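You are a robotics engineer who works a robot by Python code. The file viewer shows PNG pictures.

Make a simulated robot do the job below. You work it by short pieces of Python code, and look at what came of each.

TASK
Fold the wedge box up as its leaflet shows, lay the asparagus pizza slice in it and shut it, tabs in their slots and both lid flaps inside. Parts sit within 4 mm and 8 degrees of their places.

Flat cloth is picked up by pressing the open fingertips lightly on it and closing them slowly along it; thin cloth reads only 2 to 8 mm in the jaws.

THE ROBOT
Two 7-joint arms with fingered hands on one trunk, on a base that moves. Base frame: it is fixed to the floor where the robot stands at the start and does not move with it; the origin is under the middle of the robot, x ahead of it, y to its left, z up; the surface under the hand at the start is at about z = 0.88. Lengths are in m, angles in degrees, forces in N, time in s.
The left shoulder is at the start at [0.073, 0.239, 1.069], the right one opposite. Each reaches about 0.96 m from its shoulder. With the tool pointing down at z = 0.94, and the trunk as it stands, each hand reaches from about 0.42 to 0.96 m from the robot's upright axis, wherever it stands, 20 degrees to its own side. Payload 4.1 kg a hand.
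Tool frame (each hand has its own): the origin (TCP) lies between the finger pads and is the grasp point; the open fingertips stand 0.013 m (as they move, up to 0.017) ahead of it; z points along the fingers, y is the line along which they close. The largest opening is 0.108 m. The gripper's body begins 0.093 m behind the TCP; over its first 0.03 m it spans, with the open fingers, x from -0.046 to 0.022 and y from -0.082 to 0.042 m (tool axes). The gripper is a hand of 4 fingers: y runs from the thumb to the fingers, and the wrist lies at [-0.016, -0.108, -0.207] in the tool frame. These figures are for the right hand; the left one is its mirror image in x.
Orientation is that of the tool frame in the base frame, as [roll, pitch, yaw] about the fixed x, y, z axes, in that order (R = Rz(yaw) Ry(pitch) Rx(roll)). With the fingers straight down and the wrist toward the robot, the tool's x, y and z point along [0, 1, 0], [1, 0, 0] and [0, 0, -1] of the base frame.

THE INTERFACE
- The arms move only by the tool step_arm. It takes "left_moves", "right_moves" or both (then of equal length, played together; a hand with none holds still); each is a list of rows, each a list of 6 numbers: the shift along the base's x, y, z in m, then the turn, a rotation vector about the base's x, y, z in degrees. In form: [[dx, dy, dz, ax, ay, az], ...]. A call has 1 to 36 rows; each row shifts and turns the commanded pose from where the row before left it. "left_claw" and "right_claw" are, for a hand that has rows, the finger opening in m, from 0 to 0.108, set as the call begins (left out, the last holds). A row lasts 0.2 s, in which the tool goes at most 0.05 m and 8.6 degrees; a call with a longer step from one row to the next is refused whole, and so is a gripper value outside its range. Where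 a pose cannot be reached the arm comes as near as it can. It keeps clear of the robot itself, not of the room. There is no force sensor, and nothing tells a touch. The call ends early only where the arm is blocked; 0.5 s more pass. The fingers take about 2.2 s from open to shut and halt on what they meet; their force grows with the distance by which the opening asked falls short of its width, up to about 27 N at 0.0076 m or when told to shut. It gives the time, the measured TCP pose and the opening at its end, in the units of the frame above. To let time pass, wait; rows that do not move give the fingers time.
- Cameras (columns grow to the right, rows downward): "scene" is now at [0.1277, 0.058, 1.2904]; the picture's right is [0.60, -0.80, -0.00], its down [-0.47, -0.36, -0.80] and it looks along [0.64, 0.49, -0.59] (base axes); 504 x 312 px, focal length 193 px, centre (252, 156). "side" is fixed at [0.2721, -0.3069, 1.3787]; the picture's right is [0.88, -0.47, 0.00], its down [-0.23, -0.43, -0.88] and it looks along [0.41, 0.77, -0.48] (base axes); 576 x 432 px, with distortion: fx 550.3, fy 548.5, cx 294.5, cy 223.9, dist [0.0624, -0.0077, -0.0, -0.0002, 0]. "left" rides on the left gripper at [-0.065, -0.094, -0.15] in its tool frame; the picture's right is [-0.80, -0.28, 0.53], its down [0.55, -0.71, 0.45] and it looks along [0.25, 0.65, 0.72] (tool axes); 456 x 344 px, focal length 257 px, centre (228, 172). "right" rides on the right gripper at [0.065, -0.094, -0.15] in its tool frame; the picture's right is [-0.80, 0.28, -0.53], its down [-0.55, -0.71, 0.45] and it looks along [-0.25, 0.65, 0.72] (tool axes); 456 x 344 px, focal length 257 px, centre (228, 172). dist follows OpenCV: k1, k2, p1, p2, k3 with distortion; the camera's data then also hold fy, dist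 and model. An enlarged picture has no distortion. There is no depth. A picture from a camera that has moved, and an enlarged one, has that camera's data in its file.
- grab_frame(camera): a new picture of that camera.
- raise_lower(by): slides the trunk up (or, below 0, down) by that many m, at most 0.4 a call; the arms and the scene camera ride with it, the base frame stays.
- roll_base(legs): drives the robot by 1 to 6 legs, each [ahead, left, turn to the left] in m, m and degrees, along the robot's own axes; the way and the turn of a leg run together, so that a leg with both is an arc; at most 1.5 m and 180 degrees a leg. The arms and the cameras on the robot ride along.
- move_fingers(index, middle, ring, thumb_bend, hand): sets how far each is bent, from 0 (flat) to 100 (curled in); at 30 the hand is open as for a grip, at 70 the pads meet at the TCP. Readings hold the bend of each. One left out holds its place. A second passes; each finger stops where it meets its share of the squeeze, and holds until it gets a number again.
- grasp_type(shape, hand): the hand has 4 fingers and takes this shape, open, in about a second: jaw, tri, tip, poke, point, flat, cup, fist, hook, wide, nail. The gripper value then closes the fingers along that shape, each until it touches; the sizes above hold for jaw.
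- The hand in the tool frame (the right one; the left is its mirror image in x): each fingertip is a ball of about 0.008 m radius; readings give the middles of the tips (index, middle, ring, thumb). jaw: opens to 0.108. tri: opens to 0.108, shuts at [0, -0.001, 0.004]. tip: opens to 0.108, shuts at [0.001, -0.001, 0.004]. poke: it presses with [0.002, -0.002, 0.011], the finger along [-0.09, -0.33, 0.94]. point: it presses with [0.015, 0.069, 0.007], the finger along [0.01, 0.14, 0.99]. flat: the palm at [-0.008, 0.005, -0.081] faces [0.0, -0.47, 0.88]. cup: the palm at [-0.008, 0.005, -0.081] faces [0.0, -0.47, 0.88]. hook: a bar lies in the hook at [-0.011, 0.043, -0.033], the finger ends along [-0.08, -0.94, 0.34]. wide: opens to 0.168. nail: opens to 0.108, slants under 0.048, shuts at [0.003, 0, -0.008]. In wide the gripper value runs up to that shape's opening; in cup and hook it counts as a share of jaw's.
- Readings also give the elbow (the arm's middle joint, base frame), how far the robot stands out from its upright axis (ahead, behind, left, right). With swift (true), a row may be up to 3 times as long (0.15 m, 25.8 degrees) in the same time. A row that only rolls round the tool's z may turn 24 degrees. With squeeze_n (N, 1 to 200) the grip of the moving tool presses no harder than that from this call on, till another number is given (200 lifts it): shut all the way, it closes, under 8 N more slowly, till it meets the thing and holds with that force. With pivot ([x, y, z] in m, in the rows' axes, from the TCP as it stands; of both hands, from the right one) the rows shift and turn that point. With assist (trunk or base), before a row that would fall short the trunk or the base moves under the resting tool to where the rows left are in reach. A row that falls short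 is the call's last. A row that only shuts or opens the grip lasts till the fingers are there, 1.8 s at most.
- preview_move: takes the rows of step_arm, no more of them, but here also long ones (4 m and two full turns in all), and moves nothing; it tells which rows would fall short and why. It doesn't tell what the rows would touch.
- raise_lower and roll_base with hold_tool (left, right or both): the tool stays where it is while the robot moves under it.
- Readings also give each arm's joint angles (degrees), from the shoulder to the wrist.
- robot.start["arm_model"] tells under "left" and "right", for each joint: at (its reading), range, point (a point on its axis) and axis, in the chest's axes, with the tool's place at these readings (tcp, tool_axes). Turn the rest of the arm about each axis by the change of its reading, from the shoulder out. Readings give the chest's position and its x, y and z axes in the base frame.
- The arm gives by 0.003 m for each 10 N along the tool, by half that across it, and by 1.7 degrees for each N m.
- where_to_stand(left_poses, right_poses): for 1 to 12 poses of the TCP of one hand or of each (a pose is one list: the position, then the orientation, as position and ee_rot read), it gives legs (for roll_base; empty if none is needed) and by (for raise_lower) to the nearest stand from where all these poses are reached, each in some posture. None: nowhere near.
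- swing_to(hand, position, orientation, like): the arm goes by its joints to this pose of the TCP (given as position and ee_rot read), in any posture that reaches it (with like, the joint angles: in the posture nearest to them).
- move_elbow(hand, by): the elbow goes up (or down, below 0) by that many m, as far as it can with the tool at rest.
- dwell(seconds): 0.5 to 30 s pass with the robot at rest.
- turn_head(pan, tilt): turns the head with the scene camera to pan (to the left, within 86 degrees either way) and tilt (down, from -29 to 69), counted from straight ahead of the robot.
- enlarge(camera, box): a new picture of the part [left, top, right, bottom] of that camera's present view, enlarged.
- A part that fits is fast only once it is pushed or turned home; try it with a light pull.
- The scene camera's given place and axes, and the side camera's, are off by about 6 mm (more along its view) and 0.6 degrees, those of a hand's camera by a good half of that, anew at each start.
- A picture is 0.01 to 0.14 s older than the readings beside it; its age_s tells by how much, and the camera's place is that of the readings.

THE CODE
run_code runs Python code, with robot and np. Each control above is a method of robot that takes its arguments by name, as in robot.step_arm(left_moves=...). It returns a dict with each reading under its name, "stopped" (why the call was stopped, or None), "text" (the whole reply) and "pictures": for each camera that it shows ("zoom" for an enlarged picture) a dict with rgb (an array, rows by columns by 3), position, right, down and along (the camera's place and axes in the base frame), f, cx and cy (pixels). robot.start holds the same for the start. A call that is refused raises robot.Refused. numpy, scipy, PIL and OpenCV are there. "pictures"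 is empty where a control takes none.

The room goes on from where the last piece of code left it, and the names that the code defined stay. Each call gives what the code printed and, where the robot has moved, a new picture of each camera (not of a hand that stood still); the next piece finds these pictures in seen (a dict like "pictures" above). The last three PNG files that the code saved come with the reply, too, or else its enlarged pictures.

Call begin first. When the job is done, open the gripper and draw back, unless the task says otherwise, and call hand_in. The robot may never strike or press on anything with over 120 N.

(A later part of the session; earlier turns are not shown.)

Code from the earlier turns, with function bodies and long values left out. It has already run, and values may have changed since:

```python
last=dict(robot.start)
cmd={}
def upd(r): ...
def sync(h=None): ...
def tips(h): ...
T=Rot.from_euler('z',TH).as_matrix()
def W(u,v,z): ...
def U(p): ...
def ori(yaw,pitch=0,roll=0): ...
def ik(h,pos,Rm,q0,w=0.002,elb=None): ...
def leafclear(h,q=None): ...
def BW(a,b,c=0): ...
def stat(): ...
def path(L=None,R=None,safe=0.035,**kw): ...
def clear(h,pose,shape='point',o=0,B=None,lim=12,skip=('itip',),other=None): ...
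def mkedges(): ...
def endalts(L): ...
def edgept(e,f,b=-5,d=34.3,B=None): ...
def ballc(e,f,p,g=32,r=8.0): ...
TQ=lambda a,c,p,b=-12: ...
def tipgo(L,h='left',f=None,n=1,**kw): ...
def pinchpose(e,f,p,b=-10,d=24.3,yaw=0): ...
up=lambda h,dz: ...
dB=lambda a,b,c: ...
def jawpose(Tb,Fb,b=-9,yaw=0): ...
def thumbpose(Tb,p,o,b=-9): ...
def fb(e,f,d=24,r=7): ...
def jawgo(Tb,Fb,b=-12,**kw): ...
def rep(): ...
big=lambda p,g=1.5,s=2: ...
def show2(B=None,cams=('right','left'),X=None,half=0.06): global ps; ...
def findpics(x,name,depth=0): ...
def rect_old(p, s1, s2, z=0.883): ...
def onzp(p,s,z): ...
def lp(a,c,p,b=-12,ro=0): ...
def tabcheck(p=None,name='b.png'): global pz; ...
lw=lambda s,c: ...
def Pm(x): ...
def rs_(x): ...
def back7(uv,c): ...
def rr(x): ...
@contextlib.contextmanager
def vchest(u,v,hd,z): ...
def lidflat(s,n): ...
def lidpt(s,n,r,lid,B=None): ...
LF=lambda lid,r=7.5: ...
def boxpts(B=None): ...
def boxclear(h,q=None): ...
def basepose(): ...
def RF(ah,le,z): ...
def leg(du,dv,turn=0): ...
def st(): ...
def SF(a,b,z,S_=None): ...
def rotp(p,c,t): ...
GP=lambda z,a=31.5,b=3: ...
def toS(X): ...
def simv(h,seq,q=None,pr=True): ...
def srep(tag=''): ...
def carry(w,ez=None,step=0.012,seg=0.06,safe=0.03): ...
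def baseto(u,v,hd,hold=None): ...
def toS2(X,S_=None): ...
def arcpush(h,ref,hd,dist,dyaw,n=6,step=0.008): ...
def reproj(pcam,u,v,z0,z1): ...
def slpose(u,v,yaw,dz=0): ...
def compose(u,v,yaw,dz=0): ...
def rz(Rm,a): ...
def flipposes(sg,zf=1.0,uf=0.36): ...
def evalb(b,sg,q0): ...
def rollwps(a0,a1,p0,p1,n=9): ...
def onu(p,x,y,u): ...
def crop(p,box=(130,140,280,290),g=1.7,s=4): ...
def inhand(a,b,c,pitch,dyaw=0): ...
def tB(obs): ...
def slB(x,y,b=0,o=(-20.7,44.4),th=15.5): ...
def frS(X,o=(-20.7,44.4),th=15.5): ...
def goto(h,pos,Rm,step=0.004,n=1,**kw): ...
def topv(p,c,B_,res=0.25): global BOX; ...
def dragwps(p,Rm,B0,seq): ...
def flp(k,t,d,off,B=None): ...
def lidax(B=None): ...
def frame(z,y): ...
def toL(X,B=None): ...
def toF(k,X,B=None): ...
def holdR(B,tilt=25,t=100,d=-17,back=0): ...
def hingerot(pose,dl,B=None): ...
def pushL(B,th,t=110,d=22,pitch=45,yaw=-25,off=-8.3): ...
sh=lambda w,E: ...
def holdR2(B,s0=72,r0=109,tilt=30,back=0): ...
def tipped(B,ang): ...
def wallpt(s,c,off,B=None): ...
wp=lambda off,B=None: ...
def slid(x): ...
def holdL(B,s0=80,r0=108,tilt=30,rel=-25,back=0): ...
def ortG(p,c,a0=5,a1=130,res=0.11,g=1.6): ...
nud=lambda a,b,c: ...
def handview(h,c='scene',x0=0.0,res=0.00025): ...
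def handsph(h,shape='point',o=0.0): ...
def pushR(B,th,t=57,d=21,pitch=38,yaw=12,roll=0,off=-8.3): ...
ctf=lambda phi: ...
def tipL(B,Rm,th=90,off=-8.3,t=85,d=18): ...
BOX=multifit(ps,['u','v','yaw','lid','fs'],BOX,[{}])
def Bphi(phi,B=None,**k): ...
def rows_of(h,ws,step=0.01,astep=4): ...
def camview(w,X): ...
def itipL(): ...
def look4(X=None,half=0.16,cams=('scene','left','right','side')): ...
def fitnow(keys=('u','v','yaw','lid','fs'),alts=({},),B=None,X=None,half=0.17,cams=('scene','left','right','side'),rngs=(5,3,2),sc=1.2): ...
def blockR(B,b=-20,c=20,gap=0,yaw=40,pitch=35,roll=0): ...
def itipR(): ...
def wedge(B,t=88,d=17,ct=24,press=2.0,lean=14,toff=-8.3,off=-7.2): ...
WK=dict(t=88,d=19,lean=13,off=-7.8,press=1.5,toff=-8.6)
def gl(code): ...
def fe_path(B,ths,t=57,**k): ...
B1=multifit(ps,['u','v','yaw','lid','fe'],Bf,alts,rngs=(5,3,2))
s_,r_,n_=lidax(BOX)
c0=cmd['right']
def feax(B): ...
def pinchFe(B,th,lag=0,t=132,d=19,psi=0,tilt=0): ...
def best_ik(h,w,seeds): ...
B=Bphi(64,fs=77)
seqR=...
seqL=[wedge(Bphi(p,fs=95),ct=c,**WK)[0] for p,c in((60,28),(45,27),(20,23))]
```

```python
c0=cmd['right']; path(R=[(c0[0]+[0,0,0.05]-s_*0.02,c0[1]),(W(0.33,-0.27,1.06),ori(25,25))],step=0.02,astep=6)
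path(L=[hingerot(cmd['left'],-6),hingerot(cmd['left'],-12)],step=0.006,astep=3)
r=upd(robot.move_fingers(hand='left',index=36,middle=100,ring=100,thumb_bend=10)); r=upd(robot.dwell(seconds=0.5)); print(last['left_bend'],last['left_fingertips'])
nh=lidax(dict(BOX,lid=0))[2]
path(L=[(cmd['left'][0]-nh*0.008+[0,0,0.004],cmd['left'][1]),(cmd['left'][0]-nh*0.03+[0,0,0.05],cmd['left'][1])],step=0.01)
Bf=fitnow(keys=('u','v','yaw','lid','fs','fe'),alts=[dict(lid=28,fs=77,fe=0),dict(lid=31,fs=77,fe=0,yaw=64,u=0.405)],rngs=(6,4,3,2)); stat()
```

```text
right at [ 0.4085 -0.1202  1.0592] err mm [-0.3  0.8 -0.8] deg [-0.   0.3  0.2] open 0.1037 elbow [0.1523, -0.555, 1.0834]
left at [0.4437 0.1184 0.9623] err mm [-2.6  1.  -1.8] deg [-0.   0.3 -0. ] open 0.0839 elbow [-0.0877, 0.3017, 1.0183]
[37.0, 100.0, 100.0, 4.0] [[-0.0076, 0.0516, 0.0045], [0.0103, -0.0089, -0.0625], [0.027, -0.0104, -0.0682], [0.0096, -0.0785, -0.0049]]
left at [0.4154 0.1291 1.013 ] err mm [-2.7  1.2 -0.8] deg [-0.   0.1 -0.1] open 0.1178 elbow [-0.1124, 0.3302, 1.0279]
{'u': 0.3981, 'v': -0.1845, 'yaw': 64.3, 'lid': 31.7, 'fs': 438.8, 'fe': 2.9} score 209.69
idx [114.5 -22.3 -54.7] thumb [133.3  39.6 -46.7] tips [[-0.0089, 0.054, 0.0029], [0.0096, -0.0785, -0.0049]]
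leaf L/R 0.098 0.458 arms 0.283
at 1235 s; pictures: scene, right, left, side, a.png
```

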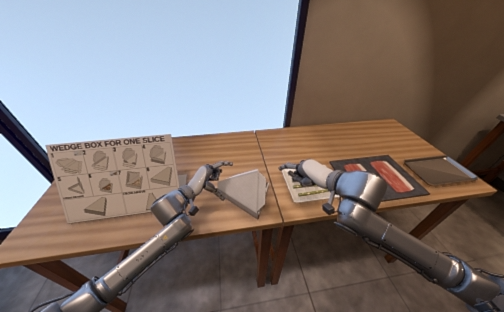

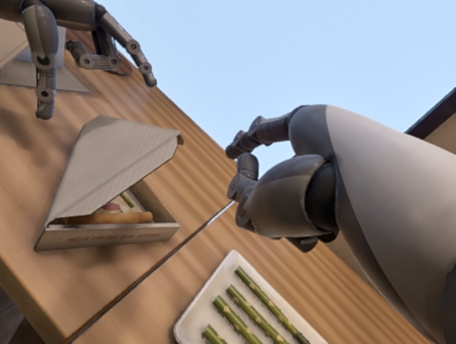

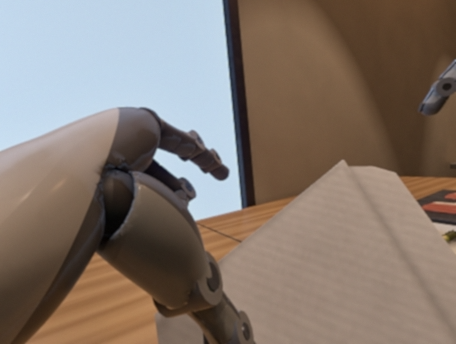

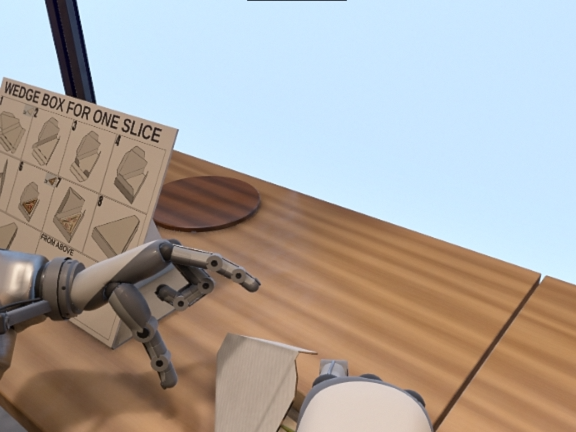

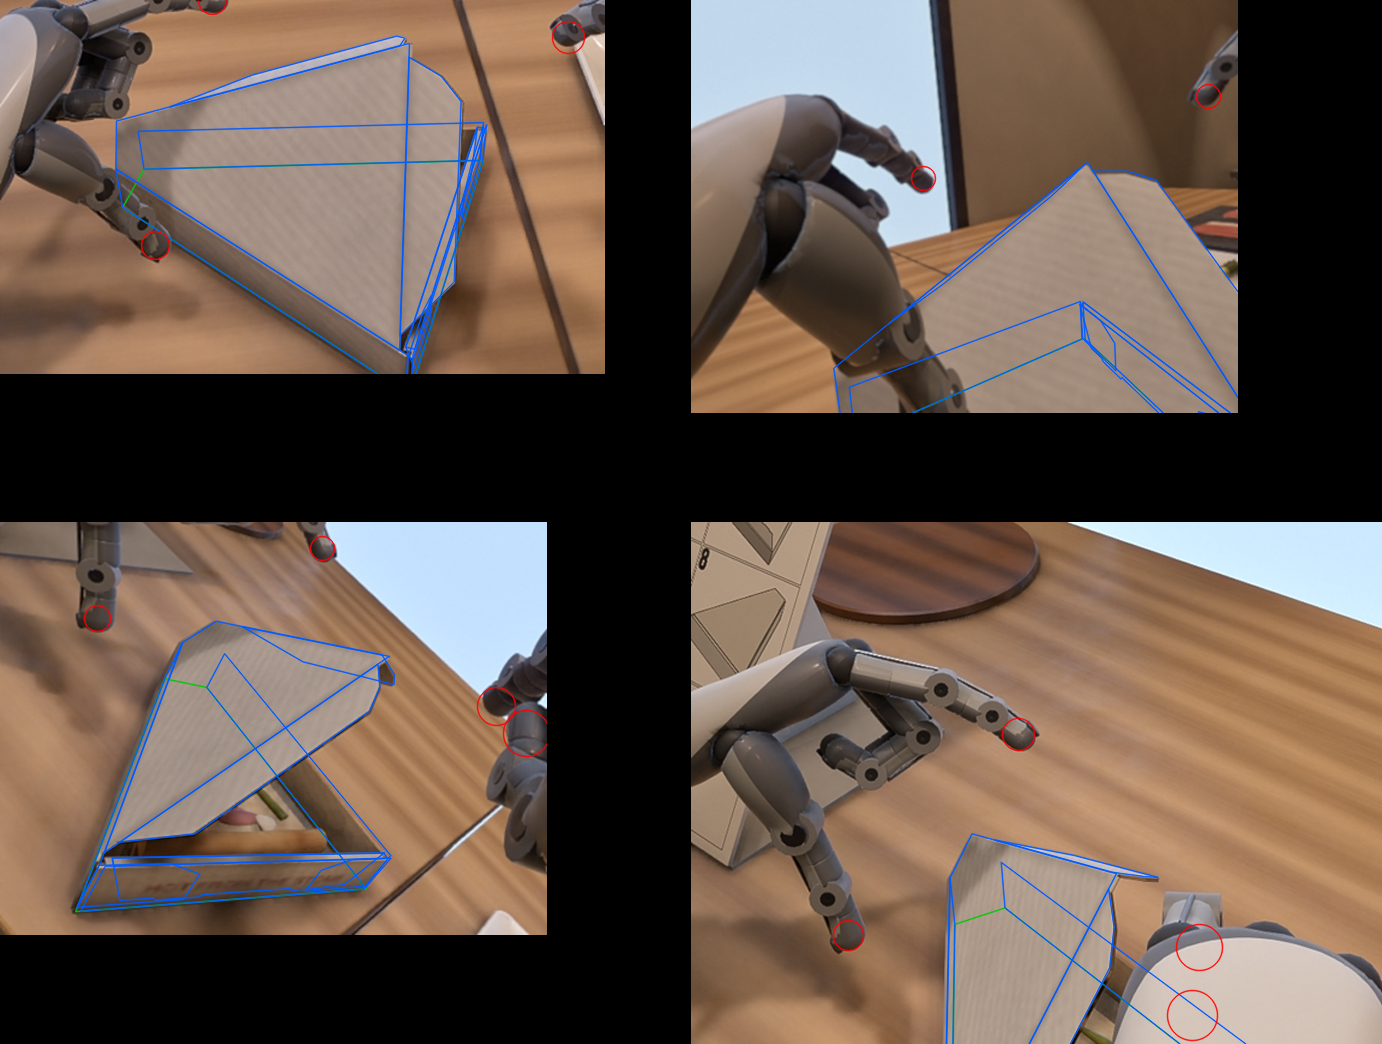

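```python
Bf['fs']=Bf['fs']%360; BOX.update({k:Bf[k] for k in('u','v','yaw','lid','fs','fe')})
r=upd(robot.raise_lower(by=0.05)); sync(); print(r['stopped'],last['chest position'])
baseto(-0.30,-0.05,basepose()[2])
r=upd(robot.grasp_type(shape='tip',hand='right')); sync(); print(last['right_fingertips'],last['right_opening'])
print(U(cmd['left'][0]).round(3),U(cmd['right'][0]).round(3),np.round(last['left_joint angles']),np.round(last['right_joint angles']))
Bf=fitnow(keys=('u','v','yaw','lid','fe'),rngs=(5,3,2))
```

```text
None [-0.1789, -0.1276, 1.3794]
None [-0.302 -0.047  3.1  ] tool moved [-76. -36.   1.] 0.1037 left leaf 0.182 arms 0.283
q [  3.  52. -22. 139.  18. -54.  37.] elbow [-0.157 -0.577  1.141] leaf 0.512 box 0.231
[[0.0006, 0.0608, 0.0032], [-0.0094, -0.0046, -0.0512], [-0.0278, -0.0072, -0.0602], [-0.0065, -0.0567, 0.0028]] 0.1016
[ 0.35  -0.044  1.062] [ 0.247 -0.271  1.11 ] [ 26.  28. -48.  94.  -2.  -2.  69.] [  3.  52. -22. 140.  18. -54.  37.]
{'u': 0.3981, 'v': -0.1839, 'yaw': 64.5, 'lid': 31.6, 'fe': 2.8} score 214.35
idx [169.5 -99.7 -42.5] thumb [  73.7   88.8 -103.1] tips [[-0.0089, 0.054, 0.0029], [0.0096, -0.0785, -0.0049]]
at 1239 s; pictures: scene, right, left, side, a.png
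```

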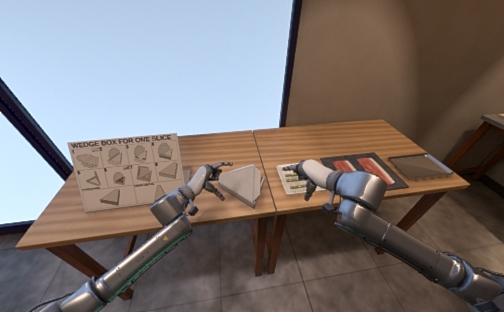

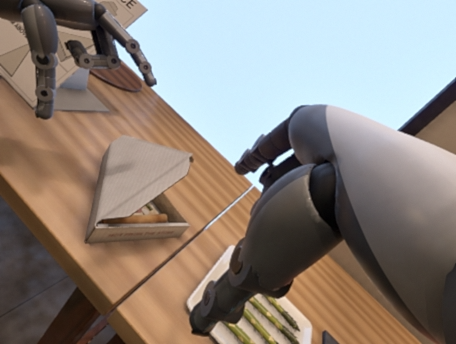

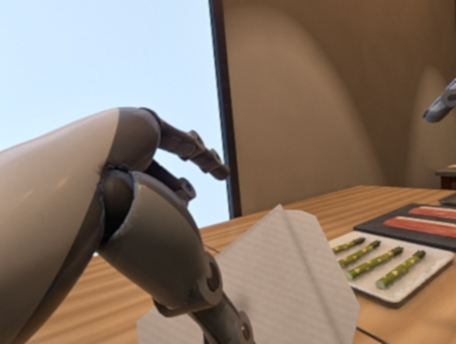

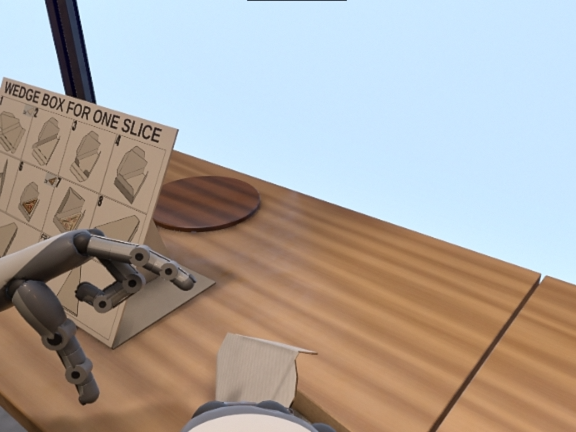

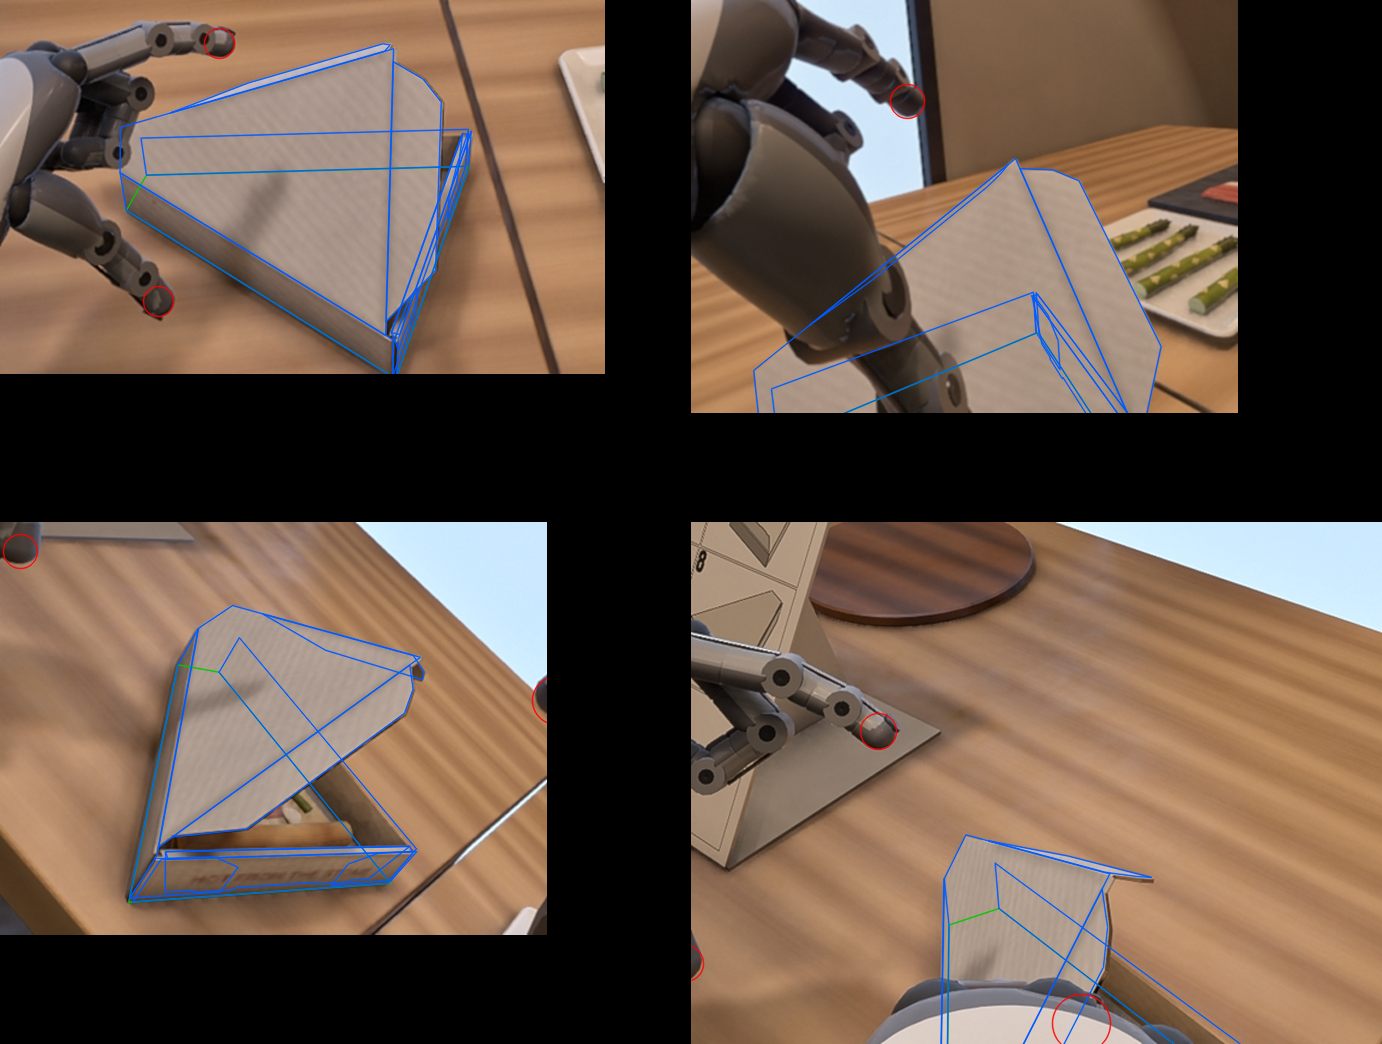

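```python
BOX.update({k:Bf[k] for k in('u','v','yaw','lid','fe')})
def seq_pinch(phis,psis,tilts,ths=(3,30,55,80),lags=(0,14,14,14),**k):
    return [(Bphi(p,fe=th),pinchFe(Bphi(p),th,lg,psi=a,tilt=b,**k)) for p,a,b,th,lg in zip(phis,psis,tilts,ths,lags)]
for phis,psis,tilts in[((58.4,)*4,(45,35,25,15),(0,10,17,22)),((58.4,)*4,(55,40,28,20),(0,10,17,22)),((58.4,64,70,75),(50,38,28,20),(0,8,14,18))]:
    sq=seq_pinch(phis,psis,tilts); print(phis,psis,tilts)
    for B,w in sq: print('   ',clear('right',w,'tip',0.002,B,lim=5,skip=('itip','ttip')),(T.T@w[1][:,2]).round(2),'ylen',(T.T@w[1][:,1]).round(2))
    w0=(sq[0][1][0]-sq[0][1][1][:,2]*0.06,sq[0][1][1])
    simv('right',[(None,(W(0.33,-0.23,1.13),ori(-10,10)),None),(None,w0,None)]+[(None,w,None) for B,w in sq])
```

```text
(58.4, 58.4, 58.4, 58.4) (45, 35, 25, 15) (0, 10, 17, 22)
    {} [-0.05  0.66 -0.75] ylen [ 0.64 -0.56 -0.53]
    {} [-0.34  0.67 -0.66] ylen [ 0.89  0.   -0.46]
    {} [-0.44  0.59 -0.68] ylen [ 0.89  0.37 -0.26]
    {'fs': ('index', 0), 'fe': ('index', 3)} [-0.49  0.54 -0.69] ylen [0.74 0.68 0.01]
[-0.3  -0.05  3.1   1.38] [ 0.33 -0.23  1.13] [  31.   33.  -33.  125.    7. -103.   58.] err 0.0 leaf 0.423 box 0.188 elb [ 0.02 -0.44  1.12] 
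[-0.3  -0.05  3.1   1.38] [ 0.39 -0.21  1.08] [  34.   16.   -5.  100.   26. -107.   83.] err 0.0 leaf 0.398 box 0.185 elb [ 0.04 -0.34  1.1 ] 
[-0.3  -0.05  3.1   1.38] [ 0.39 -0.17  1.03] [  32.   12.  -10.   97.   22. -101.   85.] err 0.0 leaf 0.359 box 0.136 elb [ 0.03 -0.32  1.08] 
[-0.3  -0.05  3.1   1.38] [ 0.4  -0.18  1.03] [ 34.  18.  -5.  86.  49. -90.  48.] err 0.0 leaf 0.367 box 0.126 elb [ 0.04 -0.36  1.1 ] 
[-0.3  -0.05  3.1   1.38] [ 0.41 -0.18  1.02] [ 38.  20.  -4.  76.  62. -87.  19.] err 0.0 leaf 0.35 box 0.121 elb [ 0.06 -0.36  1.12] 
[-0.3  -0.05  3.1   1.38] [ 0.41 -0.17  1.02] [ 45.  20.  -1.  57.  76. -89. -14.] err 0.0 leaf 0.332 box 0.121 elb [ 0.1  -0.35  1.16] 
(58.4, 58.4, 58.4, 58.4) (55, 40, 28, 20) (0, 10, 17, 22)
    {} [ 0.09  0.74 -0.67] ylen [ 0.64 -0.56 -0.53]
    {} [-0.32  0.73 -0.61] ylen [ 0.88 -0.01 -0.47]
    {} [-0.44  0.62 -0.64] ylen [ 0.89  0.36 -0.27]
    {'fs': ('index', 1), 'fe': ('index', 4)} [-0.52  0.58 -0.63] ylen [ 0.75  0.66 -0.01]
[-0.3  -0.05  3.1   1.38] [ 0.33 -0.23  1.13] [  31.   33.  -33.  125.    7. -103.   58.] err 0.0 leaf 0.423 box 0.188 elb [ 0.02 -0.44  1.12] 
[-0.3  -0.05  3.1   1.38] [ 0.38 -0.22  1.07] [  28.   14.   -3.  106.   25. -100.   86.] err 0.0 leaf 0.418 box 0.188 elb [ 0.01 -0.34  1.07] 
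[-0.3  -0.05  3.1   1.38] [ 0.39 -0.17  1.03] [ 27.  10.  -7. 102.  20. -94.  88.] err 0.0 leaf 0.384 box 0.138 elb [-0.   -0.32  1.06] 
[-0.3  -0.05  3.1   1.38] [ 0.4  -0.18  1.03] [ 33.  18.  -3.  87.  51. -88.  50.] err 0.0 leaf 0.373 box 0.121 elb [ 0.04 -0.36  1.09] 
[-0.3  -0.05  3.1   1.38] [ 0.41 -0.18  1.02] [ 38.  20.  -3.  75.  64. -86.  20.] err 0.0 leaf 0.353 box 0.118 elb [ 0.06 -0.37  1.12] 
[-0.3  -0.05  3.1   1.38] [ 0.41 -0.17  1.02] [ 47.  20.   0.  53.  78. -89. -14.] err 0.0 leaf 0.336 box 0.116 elb [ 0.1  -0.35  1.16] 
(58.4, 64, 70, 75) (50, 38, 28, 20) (0, 8, 14, 18)
    {} [ 0.02  0.7  -0.71] ylen [ 0.64 -0.56 -0.53]
    {} [-0.31  0.66 -0.68] ylen [ 0.9  -0.01 -0.43]
    {} [-0.39  0.51 -0.77] ylen [ 0.91  0.35 -0.23]
    {'fs': ('index', 0), 'fe': ('index', 5)} [-0.42  0.38 -0.82] ylen [ 0.72  0.69 -0.05]
[-0.3  -0.05  3.1   1.38] [ 0.33 -0.23  1.13] [  31.   33.  -33.  125.    7. -103.   58.] err 0.0 leaf 0.423 box 0.188 elb [ 0.02 -0.44  1.12] 
[-0.3  -0.05  3.1   1.38] [ 0.39 -0.22  1.08] [  31.   15.   -4.  103.   26. -104.   85.] err 0.0 leaf 0.409 box 0.188 elb [ 0.02 -0.34  1.08] 
[-0.3  -0.05  3.1   1.38] [ 0.39 -0.17  1.03] [ 29.  11.  -9.  99.  21. -98.  86.] err 0.0 leaf 0.372 box 0.138 elb [ 0.01 -0.32  1.07] 
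[-0.3  -0.05  3.1   1.38] [ 0.39 -0.17  1.03] [ 33.  18.  -6.  91.  47. -90.  50.] err 0.0 leaf 0.362 box 0.131 elb [ 0.03 -0.36  1.09] 
[-0.3  -0.05  3.1   1.38] [ 0.39 -0.16  1.04] [ 36.  21.  -9.  87.  57. -87.  25.] err 0.0 leaf 0.333 box 0.11 elb [ 0.05 -0.37  1.11] 
[-0.3  -0.05  3.1   1.38] [ 0.39 -0.15  1.04] [ 41.  21.  -9.  78.  69. -88.  -3.] err 0.0 leaf 0.304 box 0.088 elb [ 0.08 -0.37  1.14]
at 1239 s; pictures: none, as the robot has not moved
```

```python
LT=np.array(last['left_fingertips'][3]); LI=np.array([-0.009,0.0274,0.005])
wS,ds,dist=wedge(Bphi(58,fs=92),ct=26,**dict(WK,toff=-9.3,press=-2.5)); print(ds,dist,toL(wS[0]+wS[1]@LT,dict(BOX,lid=0)).round(1),clear('left',wS,'wj',0,BOX,lim=12,skip=('itip','index')), toF('fs',wS[0]+wS[1]@np.array(last['left_fingertips'][0])).round(1))
nh=lidax(dict(BOX,lid=0))[2]
wS=(wS[0]+nh*(-9.3-toL(wS[0]+wS[1]@LT,dict(BOX,lid=0))[2])/1000,wS[1])
wU=(wS[0]-nh*0.03+[0,0,0.05],wS[1]); wV=(wS[0]-nh*0.01+[0,0,0.004],wS[1])
simv('left',[(None,wU,None),(None,wV,None),(None,wS,None)])
path(L=[wU],step=0.02,astep=5); path(L=[wV],step=0.01)
sq=seq_pinch((58.4,)*4,(45,35,25,18),(0,10,17,22)); wP=sq[0][1]
path(R=[(W(0.33,-0.23,1.13),ori(-10,10)),(wP[0]-wP[1][:,2]*0.06,wP[1])],step=0.025,astep=7,rclaw=0.03)
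goto('left',wS[0]-nh*0.0015,wS[1],step=0.003)
Bf=fitnow(keys=('u','v','yaw','lid','fe'),rngs=(3,2)); print(np.round(last['right_joint angles']),last['right_fingertips'],last['right_opening']); stat()
```

```text
21.9 103.2 [136.4 -10.7  -9.6] {'wl': ('ttip', 1), 'lid': ('ttip', 4), 'fs': ('ring', 7)} [ 95.   28.8 -29.6]
[-0.3  -0.05  3.1   1.38] [ 0.44 -0.04  1.01] [ 32.  18. -45.  70.  -0.   8.  62.] err 0.0 leaf 0.104 box 0.05 elb [-0.01  0.28  1.08] 
[-0.3  -0.05  3.1   1.38] [ 0.45 -0.06  0.97] [ 34.  12. -45.  56.   2.  16.  58.] err 0.0 leaf 0.077 box 0.011 elb [-0.    0.24  1.08] 
[-0.3  -0.05  3.1   1.38] [ 0.46 -0.06  0.96] [ 35.  10. -45.  53.   3.  17.  57.] err 0.0 leaf 0.074 box 0.004 elb [0.01 0.23 1.08] 
left at [0.422  0.1309 1.0121] err mm [-0.1 -1.1 -1.5] deg [ 0.  -0.2 -0. ] open 0.1177 elbow [-0.125, 0.2533, 1.0821]
left at [0.4408 0.1241 0.9676] err mm [ 0.1 -0.5 -0.2] deg [ 0.  -0.2 -0. ] open 0.1177 elbow [-0.0982, 0.2244, 1.077]
right at [ 0.4451 -0.0441  1.0784] err mm [-0.3  0.3  0.8] deg [ 0.1  0.1 -0.2] open 0.0312 elbow [0.1678, -0.3012, 1.0939]
left at [0.4479 0.1218 0.9635] err mm [-0.7  0.4 -0.3] deg [ 0.  -0.2 -0. ] open 0.1177 elbow [-0.0887, 0.2174, 1.0789]
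left over [-0.7  0.4 -0.3]
{'u': 0.3985, 'v': -0.1849, 'yaw': 64.6, 'lid': 31.8, 'fe': 0.6} score 185.89
idx [ 93.6  25.8 -29.2] thumb [137.2 -11.2 -12.4] tips [[-0.0089, 0.054, 0.0029], [0.0096, -0.0785, -0.0049]]
[  35.   15.   -5.  101.   26. -108.   83.] [[0.0004, 0.0212, 0.0037], [-0.0094, -0.0046, -0.0512], [-0.0274, -0.0065, -0.0596], [-0.0008, -0.0228, 0.0027]] 0.0312
leaf L/R 0.077 0.406 arms 0.256
at 1249 s; pictures: scene, right, left, side, a.png
```

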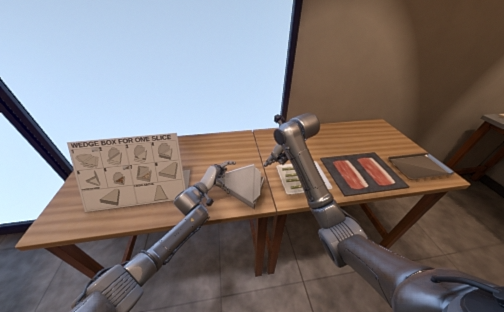

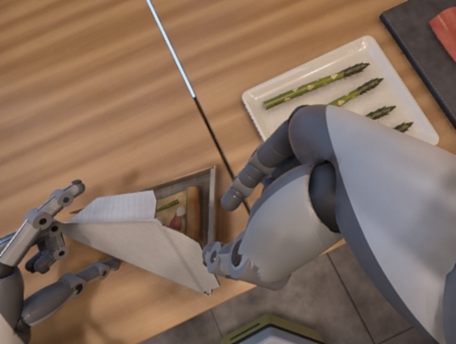

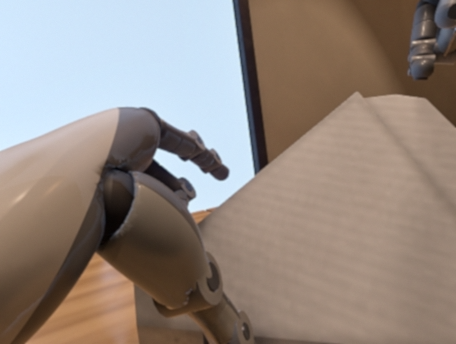

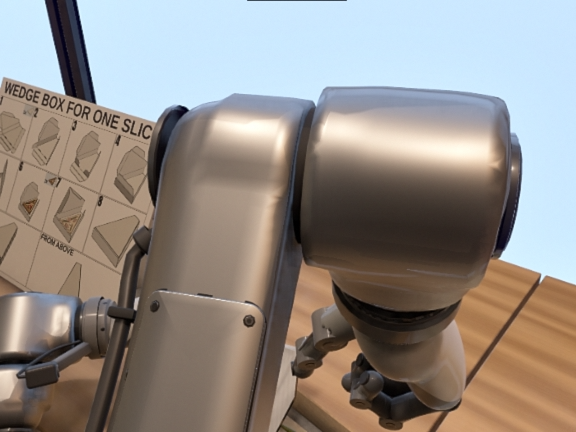

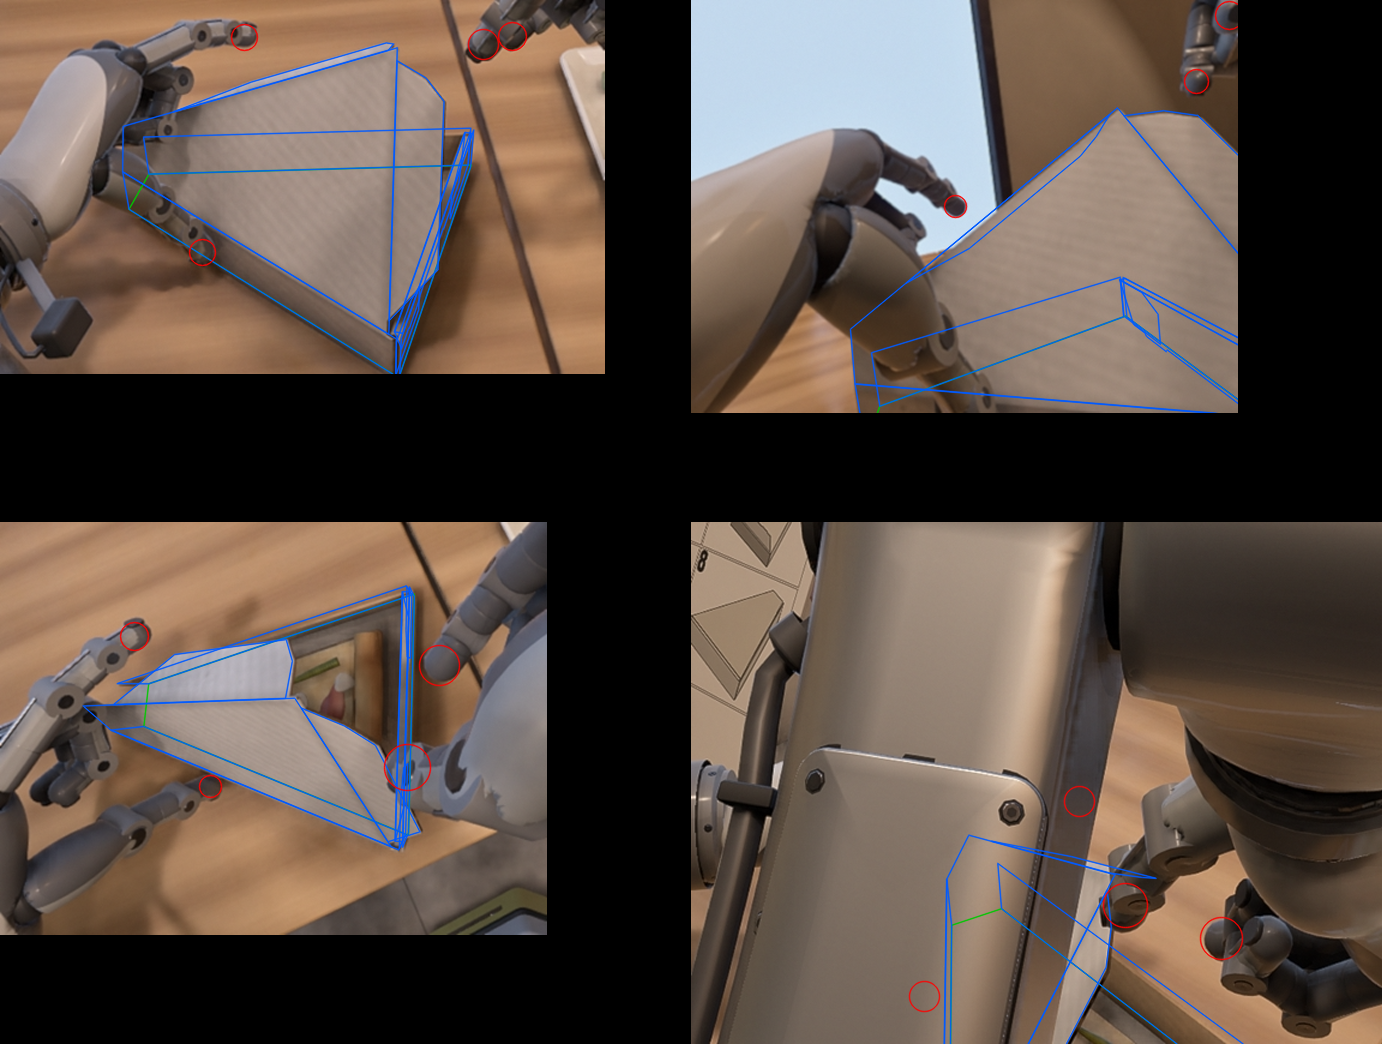

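```python
BOX.update({k:Bf[k] for k in('u','v','yaw','lid')}); BOX['fe']=2
path(L=[(cmd['left'][0]+nh*0.003,cmd['left'][1])],step=0.002)
sq=seq_pinch((90-BOX['lid'],)*4,(45,35,25,18),(0,10,17,22),ths=(2,30,55,80)); wP=sq[0][1]
path(R=[(wP[0]-wP[1][:,2]*0.012,wP[1])],step=0.01,rclaw=0.022)
goto('right',*wP,step=0.004); ER=cmd['right'][0]-wP[0]
Bf=fitnow(keys=('u','v','yaw','lid','fe'),rngs=(3,2),cams=('scene','left','right'),X=BW(50,0,90))
tp=tips('right'); print('index',toF('fe',tp[0],Bf).round(1),'thumb',toF('fe',tp[3],Bf).round(1),ER*1000)
```

```text
left at [0.4504 0.1198 0.9638] err mm [-1.  -0.5 -0.1] deg [-0.1 -0.1 -0.1] open 0.1176 elbow [-0.0881, 0.2131, 1.0836]
right at [ 0.4315 -0.0173  1.0425] err mm [-0.3 -0.3  1. ] deg [-0.1 -0.3  0. ] open 0.0208 elbow [0.149, -0.2866, 1.0782]
right at [ 0.4266 -0.0104  1.0332] err mm [-1.7 -0.4  0.8] deg [-0.2 -0.2  0. ] open 0.0208 elbow [0.1502, -0.2935, 1.0817]
left over [ 0.3 -0.9 -0.8]
{'u': 0.3988, 'v': -0.1856, 'yaw': 64.8, 'lid': 31.4, 'fe': -3.0} score 149.43
idx [ 95.2  29.1 -29.7] thumb [136.7  -9.  -10.1] tips [[-0.0089, 0.054, 0.0029], [0.0087, -0.0777, -0.0062]]
index [130.   16.9  22. ] thumb [130.4  22.2 -15.1] [ 1.7187  0.378  -0.758 ]
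at 1253 s; pictures: scene, right, side, a.png
```

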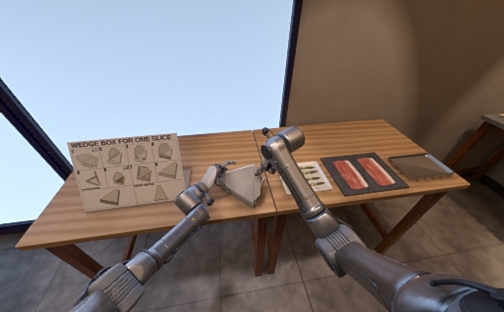

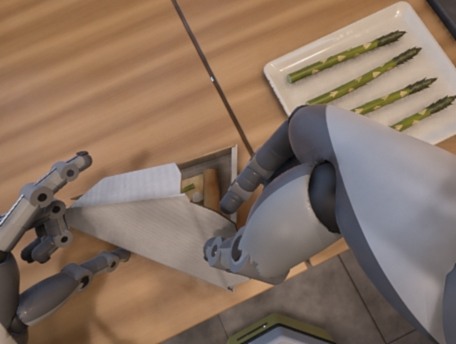

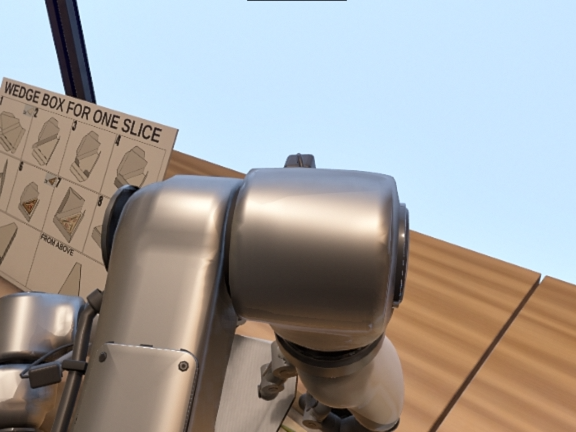

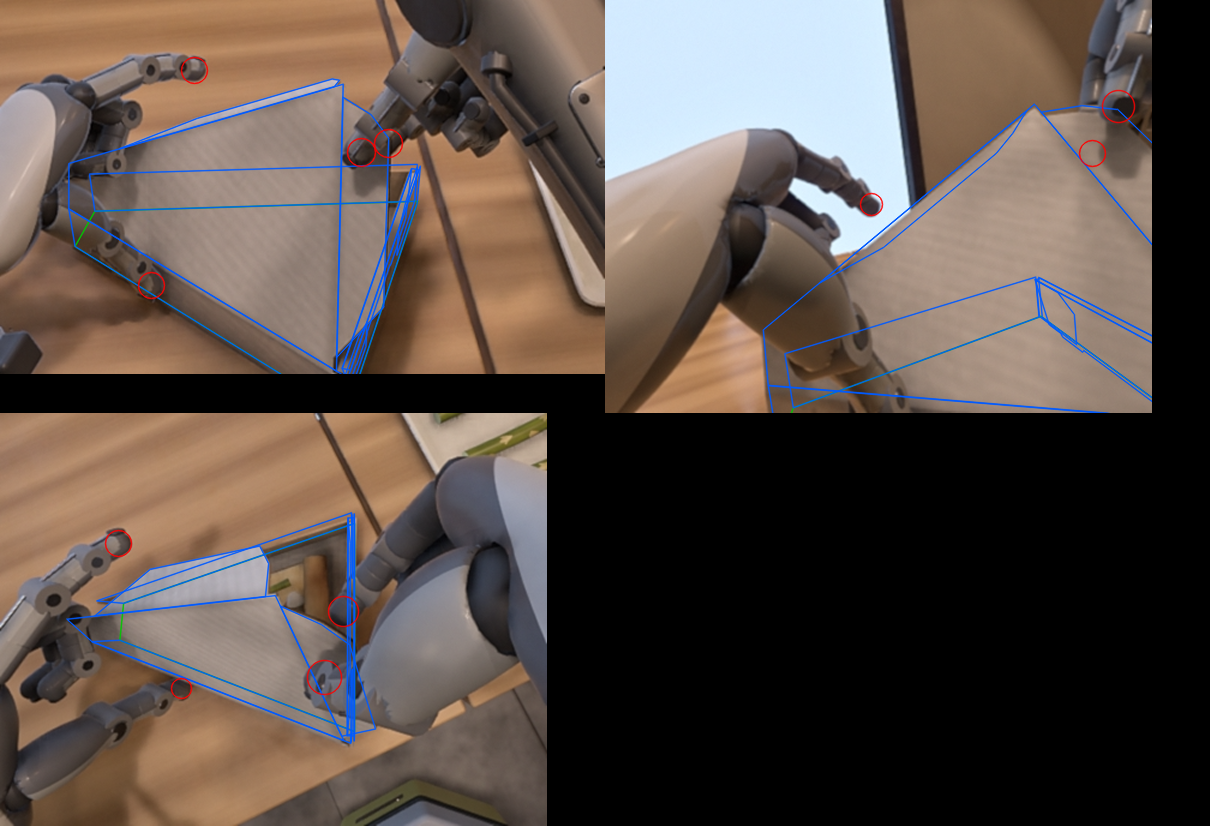

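```python
path(R=[cmd['right']],rclaw=0.0,squeeze_n=10); r=upd(robot.dwell(seconds=0.6)); print(last['right_opening'],last['right_fingertips'])
PH=90-BOX['lid']
def pf(th,lag): return pinchFe(Bphi(PH),th,lag,psi=np.interp(th,[2,30,55,80],[45,35,25,18]),tilt=np.interp(th,[2,30,55,80],[0,10,17,22]))
path(R=[pf(10,6),pf(22,12),pf(35,14)],step=0.01,astep=6)
Bf=fitnow(keys=('u','v','yaw','lid','fe'),alts=[dict(fe=35),dict(fe=22),dict(fe=10)],rngs=(4,3,2),cams=('scene','left','right'),X=BW(50,0,90))
tp=tips('right'); print('index',toF('fe',tp[0],Bf).round(1),'thumb',toF('fe',tp[3],Bf).round(1),last['right_opening'],last['right_fingertips'])
```

```text
right at [ 0.4285 -0.0109  1.0319] err mm [-1.5 -1.3  0.2] deg [-0.1 -0.3  0. ] open 0.0003 elbow [0.1518, -0.294, 1.0825]
0.0003 [[0.0023, 0.0038, 0.0044], [-0.0085, -0.0042, -0.0582], [-0.0271, -0.0079, -0.0669], [0.0008, -0.0092, 0.0034]]
right at [ 0.4399 -0.0105  1.0263] err mm [ 1.  -0.9  0.8] deg [-0.1 -0.4 -0.1] open 0.0003 elbow [0.1851, -0.3261, 1.1042]
{'u': 0.3994, 'v': -0.1866, 'yaw': 63.9, 'lid': 31.4, 'fe': 21.5} score 138.72
idx [ 94.2  26.3 -28.9] thumb [136.1  -8.7  -9.5] tips [[-0.0089, 0.054, 0.0029], [0.009, -0.0753, -0.0039]]
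index [133.2  16.    7.6] thumb [131.9  22.6  -4.6] 0.0003 [[0.0023, 0.0038, 0.0044], [-0.009, -0.0026, -0.063], [-0.0275, -0.0035, -0.0704], [0.0015, -0.01, 0.0027]]
at 1257 s; pictures: scene, right, side, a.png
```

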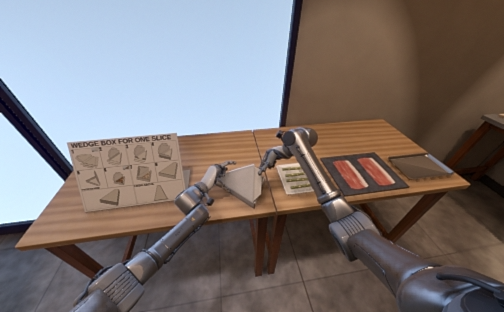

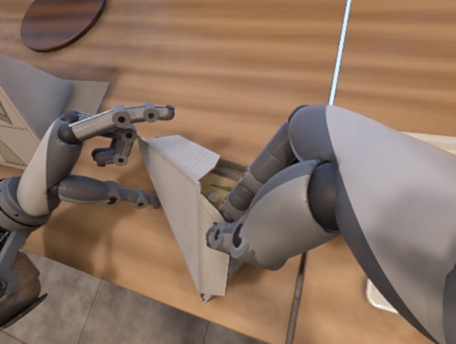

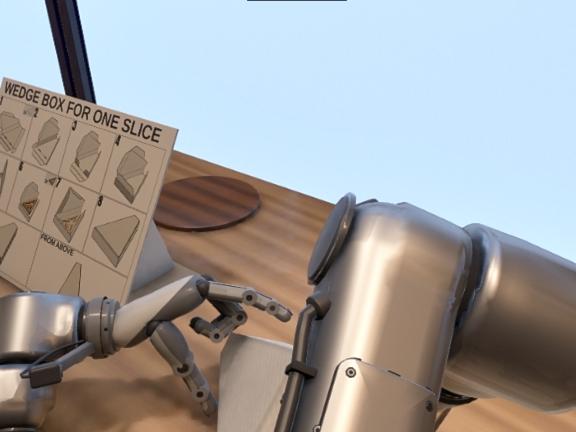

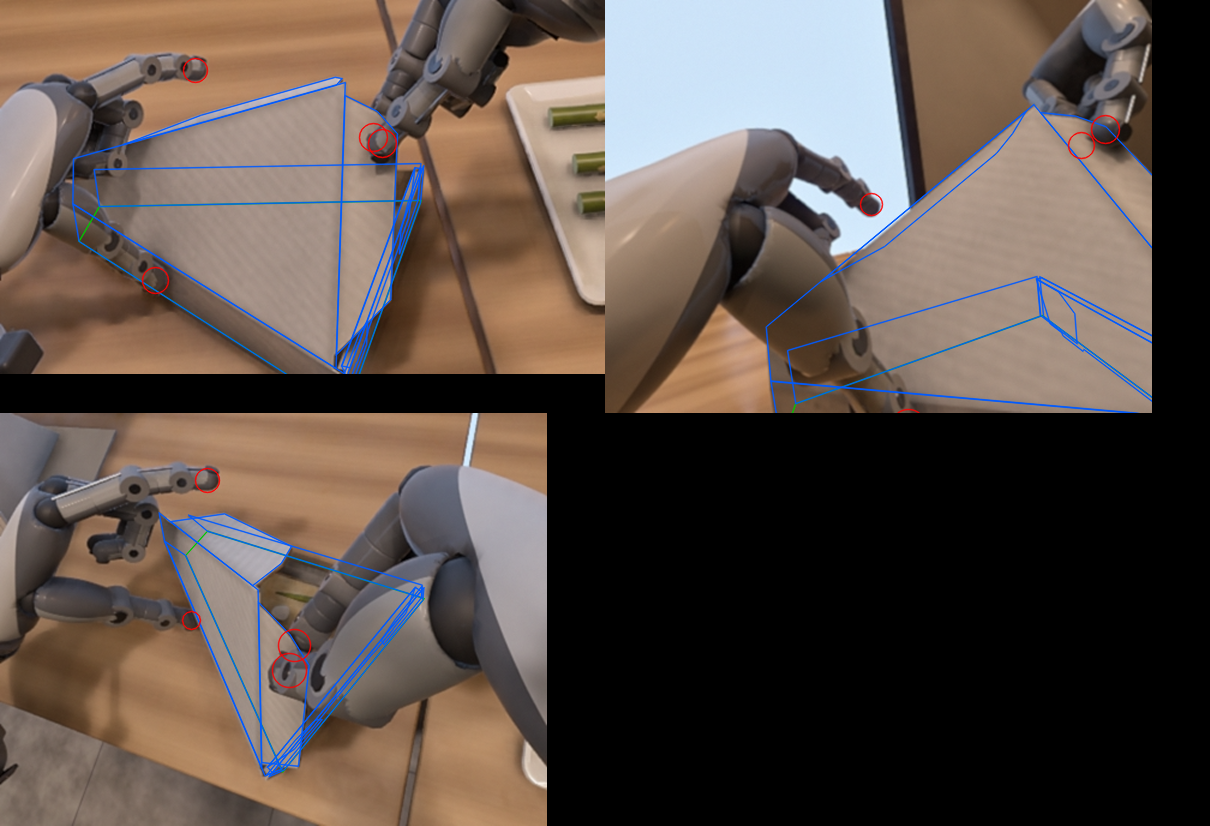

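```python
BOX.update({k:Bf[k] for k in('u','v','yaw','lid')})
path(R=[cmd['right']],rclaw=0.0,squeeze_n=18)
for th,lg in((45,20),(58,22),(70,22),(80,22)): print(th,clear('right',pf(th,lg),'tip',0.002,dict(BOX,fe=th),lim=5,skip=('itip','ttip')))
simv('right',[(None,pf(th,22),None) for th in(45,58,70,80)])
path(R=[pf(36,18),pf(46,20),pf(56,22)],step=0.01,astep=6)
Bf=fitnow(keys=('u','v','yaw','lid','fe'),alts=[dict(fe=56),dict(fe=45),dict(fe=35)],rngs=(4,3,2),cams=('scene','left','right'),X=BW(50,0,90))
tp=tips('right'); print('index',toF('fe',tp[0],Bf).round(1),'thumb',toF('fe',tp[3],Bf).round(1),last['right_opening'],last['right_fingertips'],np.round(last['right_joint angles']))
```

```text
right at [ 0.4386 -0.0106  1.0259] err mm [-0.3 -1.   0.4] deg [-0.2 -0.3 -0.3] open 0.0003 elbow [0.184, -0.3261, 1.1067]
45 {}
58 {}
70 {'fs': ('index', 4)}
80 {'fs': ('index', 0), 'fe': ('index', 4)}
[-0.3  -0.05  3.1   1.38] [ 0.41 -0.18  1.02] [ 39.  21.  -4.  74.  65. -88.  22.] err 0.0 leaf 0.357 box 0.118 elb [ 0.07 -0.37  1.13] 
[-0.3  -0.05  3.1   1.38] [ 0.41 -0.18  1.02] [ 42.  21.  -2.  65.  72. -88.   6.] err 0.0 leaf 0.348 box 0.117 elb [ 0.08 -0.37  1.14] 
[-0.3  -0.05  3.1   1.38] [ 0.41 -0.18  1.02] [ 47.  21.  -1.  53.  78. -90. -11.] err 0.0 leaf 0.341 box 0.116 elb [ 0.1  -0.36  1.17] 
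[-0.3  -0.05  3.1   1.38] [ 0.41 -0.18  1.02] [ 54.  21.   0.  36.  82. -92. -28.] err 0.0 leaf 0.334 box 0.116 elb [ 0.13 -0.34  1.21] 
right at [ 0.4466 -0.0083  1.0232] err mm [ 0.6 -1.2  1.8] deg [-0.1  0.  -0.2] open 0.0003 elbow [0.2099, -0.3147, 1.1375]
{'u': 0.4022, 'v': -0.188, 'yaw': 65.8, 'lid': 30.6, 'fe': 49.4} score 158.69
idx [ 95.   29.6 -28.2] thumb [138.8  -9.7 -10.2] tips [[-0.0089, 0.054, 0.0029], [0.0099, -0.0765, -0.005]]
index [132.9  18.2   4.9] thumb [130.4  22.9  -6.5] 0.0003 [[0.0016, 0.0044, 0.0045], [-0.009, -0.0026, -0.063], [-0.0275, -0.0035, -0.0704], [0.0015, -0.0081, 0.0033]] [ 41.  22.  -4.  69.  71. -87.  10.]
at 1259 s; pictures: scene, right, side, a.png
```

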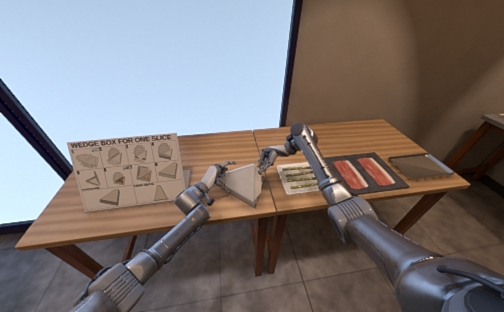

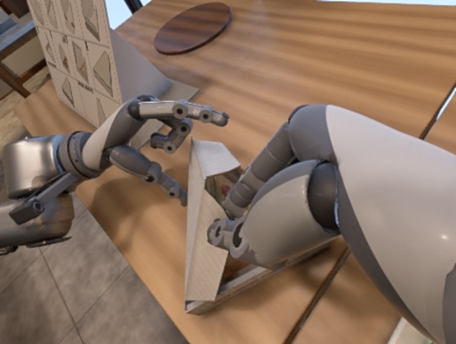

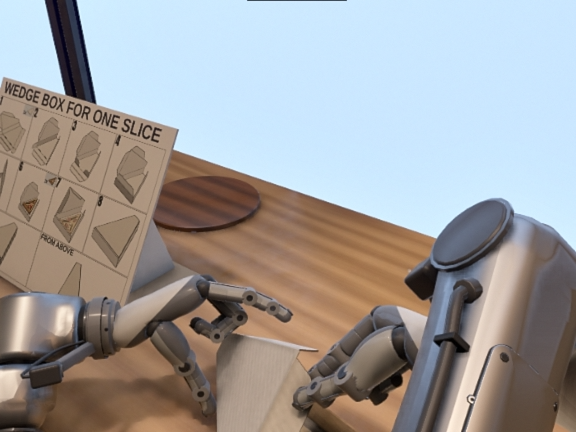

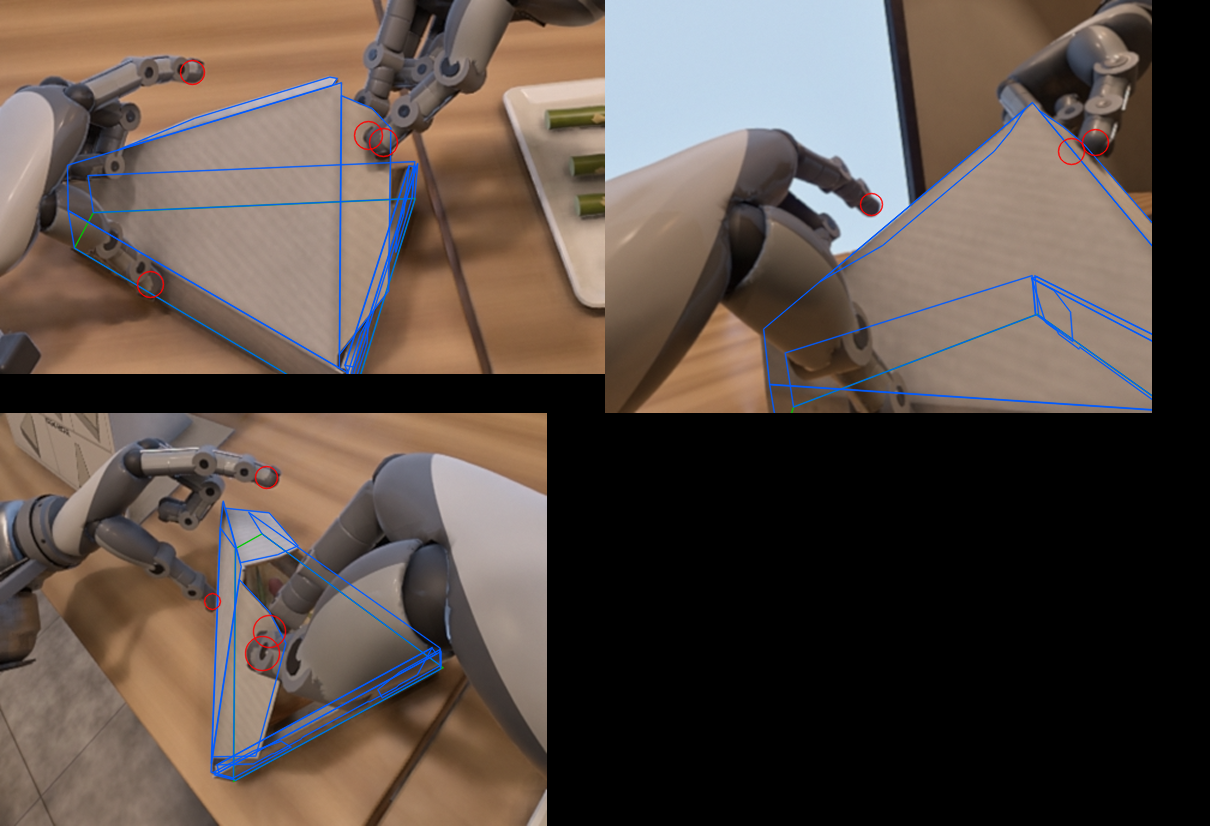

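```python
BOX.update({k:Bf[k] for k in('u','v','yaw','lid')}); PH=90-BOX['lid']
for th,psi,tilt in((65,22,20),(75,18,22),(85,15,25),(85,8,25),(85,15,32),(92,10,32)):
    w=pinchFe(Bphi(PH),th,27,psi=psi,tilt=tilt,d=20); print(th,psi,tilt,clear('right',w,'tip',0.0,dict(BOX,fe=th),lim=6,skip=('itip','ttip'),other=('left',cmd['left'],'wj',0))); simv('right',[(None,w,None)])
```

```text
65 22 20 {'fs': ('index', 5), 'fe': ('index', 4)}
[-0.3  -0.05  3.1   1.38] [ 0.41 -0.18  1.02] [ 48.  21.  -2.  51.  79. -91. -12.] err 0.0 leaf 0.34 box 0.118 elb [ 0.11 -0.36  1.18] 
75 18 22 {'fs': ('index', 1), 'fe': ('index', 3)}
[-0.3  -0.05  3.1   1.38] [ 0.41 -0.18  1.02] [ 56.  21.  -2.  32.  83. -93. -31.] err 0.0 leaf 0.332 box 0.117 elb [ 0.14 -0.34  1.22] 
85 15 25 {'fs': ('index', -2), 'fe': ('index', 2)}
[-0.3  -0.05  3.1   1.38] [ 0.42 -0.17  1.02] [ 61.  21.  -5.  21.  90. -94. -45.] err 1.19 leaf 0.329 box 0.117 elb [ 0.15 -0.33  1.25] 
85 8 25 {'fs': ('index', -3), 'fe': ('index', 1)}
[-0.3  -0.05  3.1   1.38] [ 0.42 -0.17  1.02] [ 61.  21.  -6.  21.  89. -93. -50.] err 0.2 leaf 0.327 box 0.119 elb [ 0.16 -0.33  1.25] 
85 15 32 {'fs': ('index', 2), 'fe': ('index', 1)}
[-0.3  -0.05  3.1   1.38] [ 0.42 -0.17  1.02] [ 59.  21.   1.  21.  90. -93. -46.] err 0.34 leaf 0.339 box 0.117 elb [ 0.15 -0.34  1.24] 
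92 10 32 {'fs': ('index', -1), 'fe': ('index', 0)}
[-0.3  -0.05  3.1   1.38] [ 0.42 -0.17  1.02] [ 59.  21.   2.  21.  90. -95. -54.] err 1.44 leaf 0.334 box 0.117 elb [ 0.15 -0.33  1.24]
at 1259 s; pictures: none, as the robot has not moved
```

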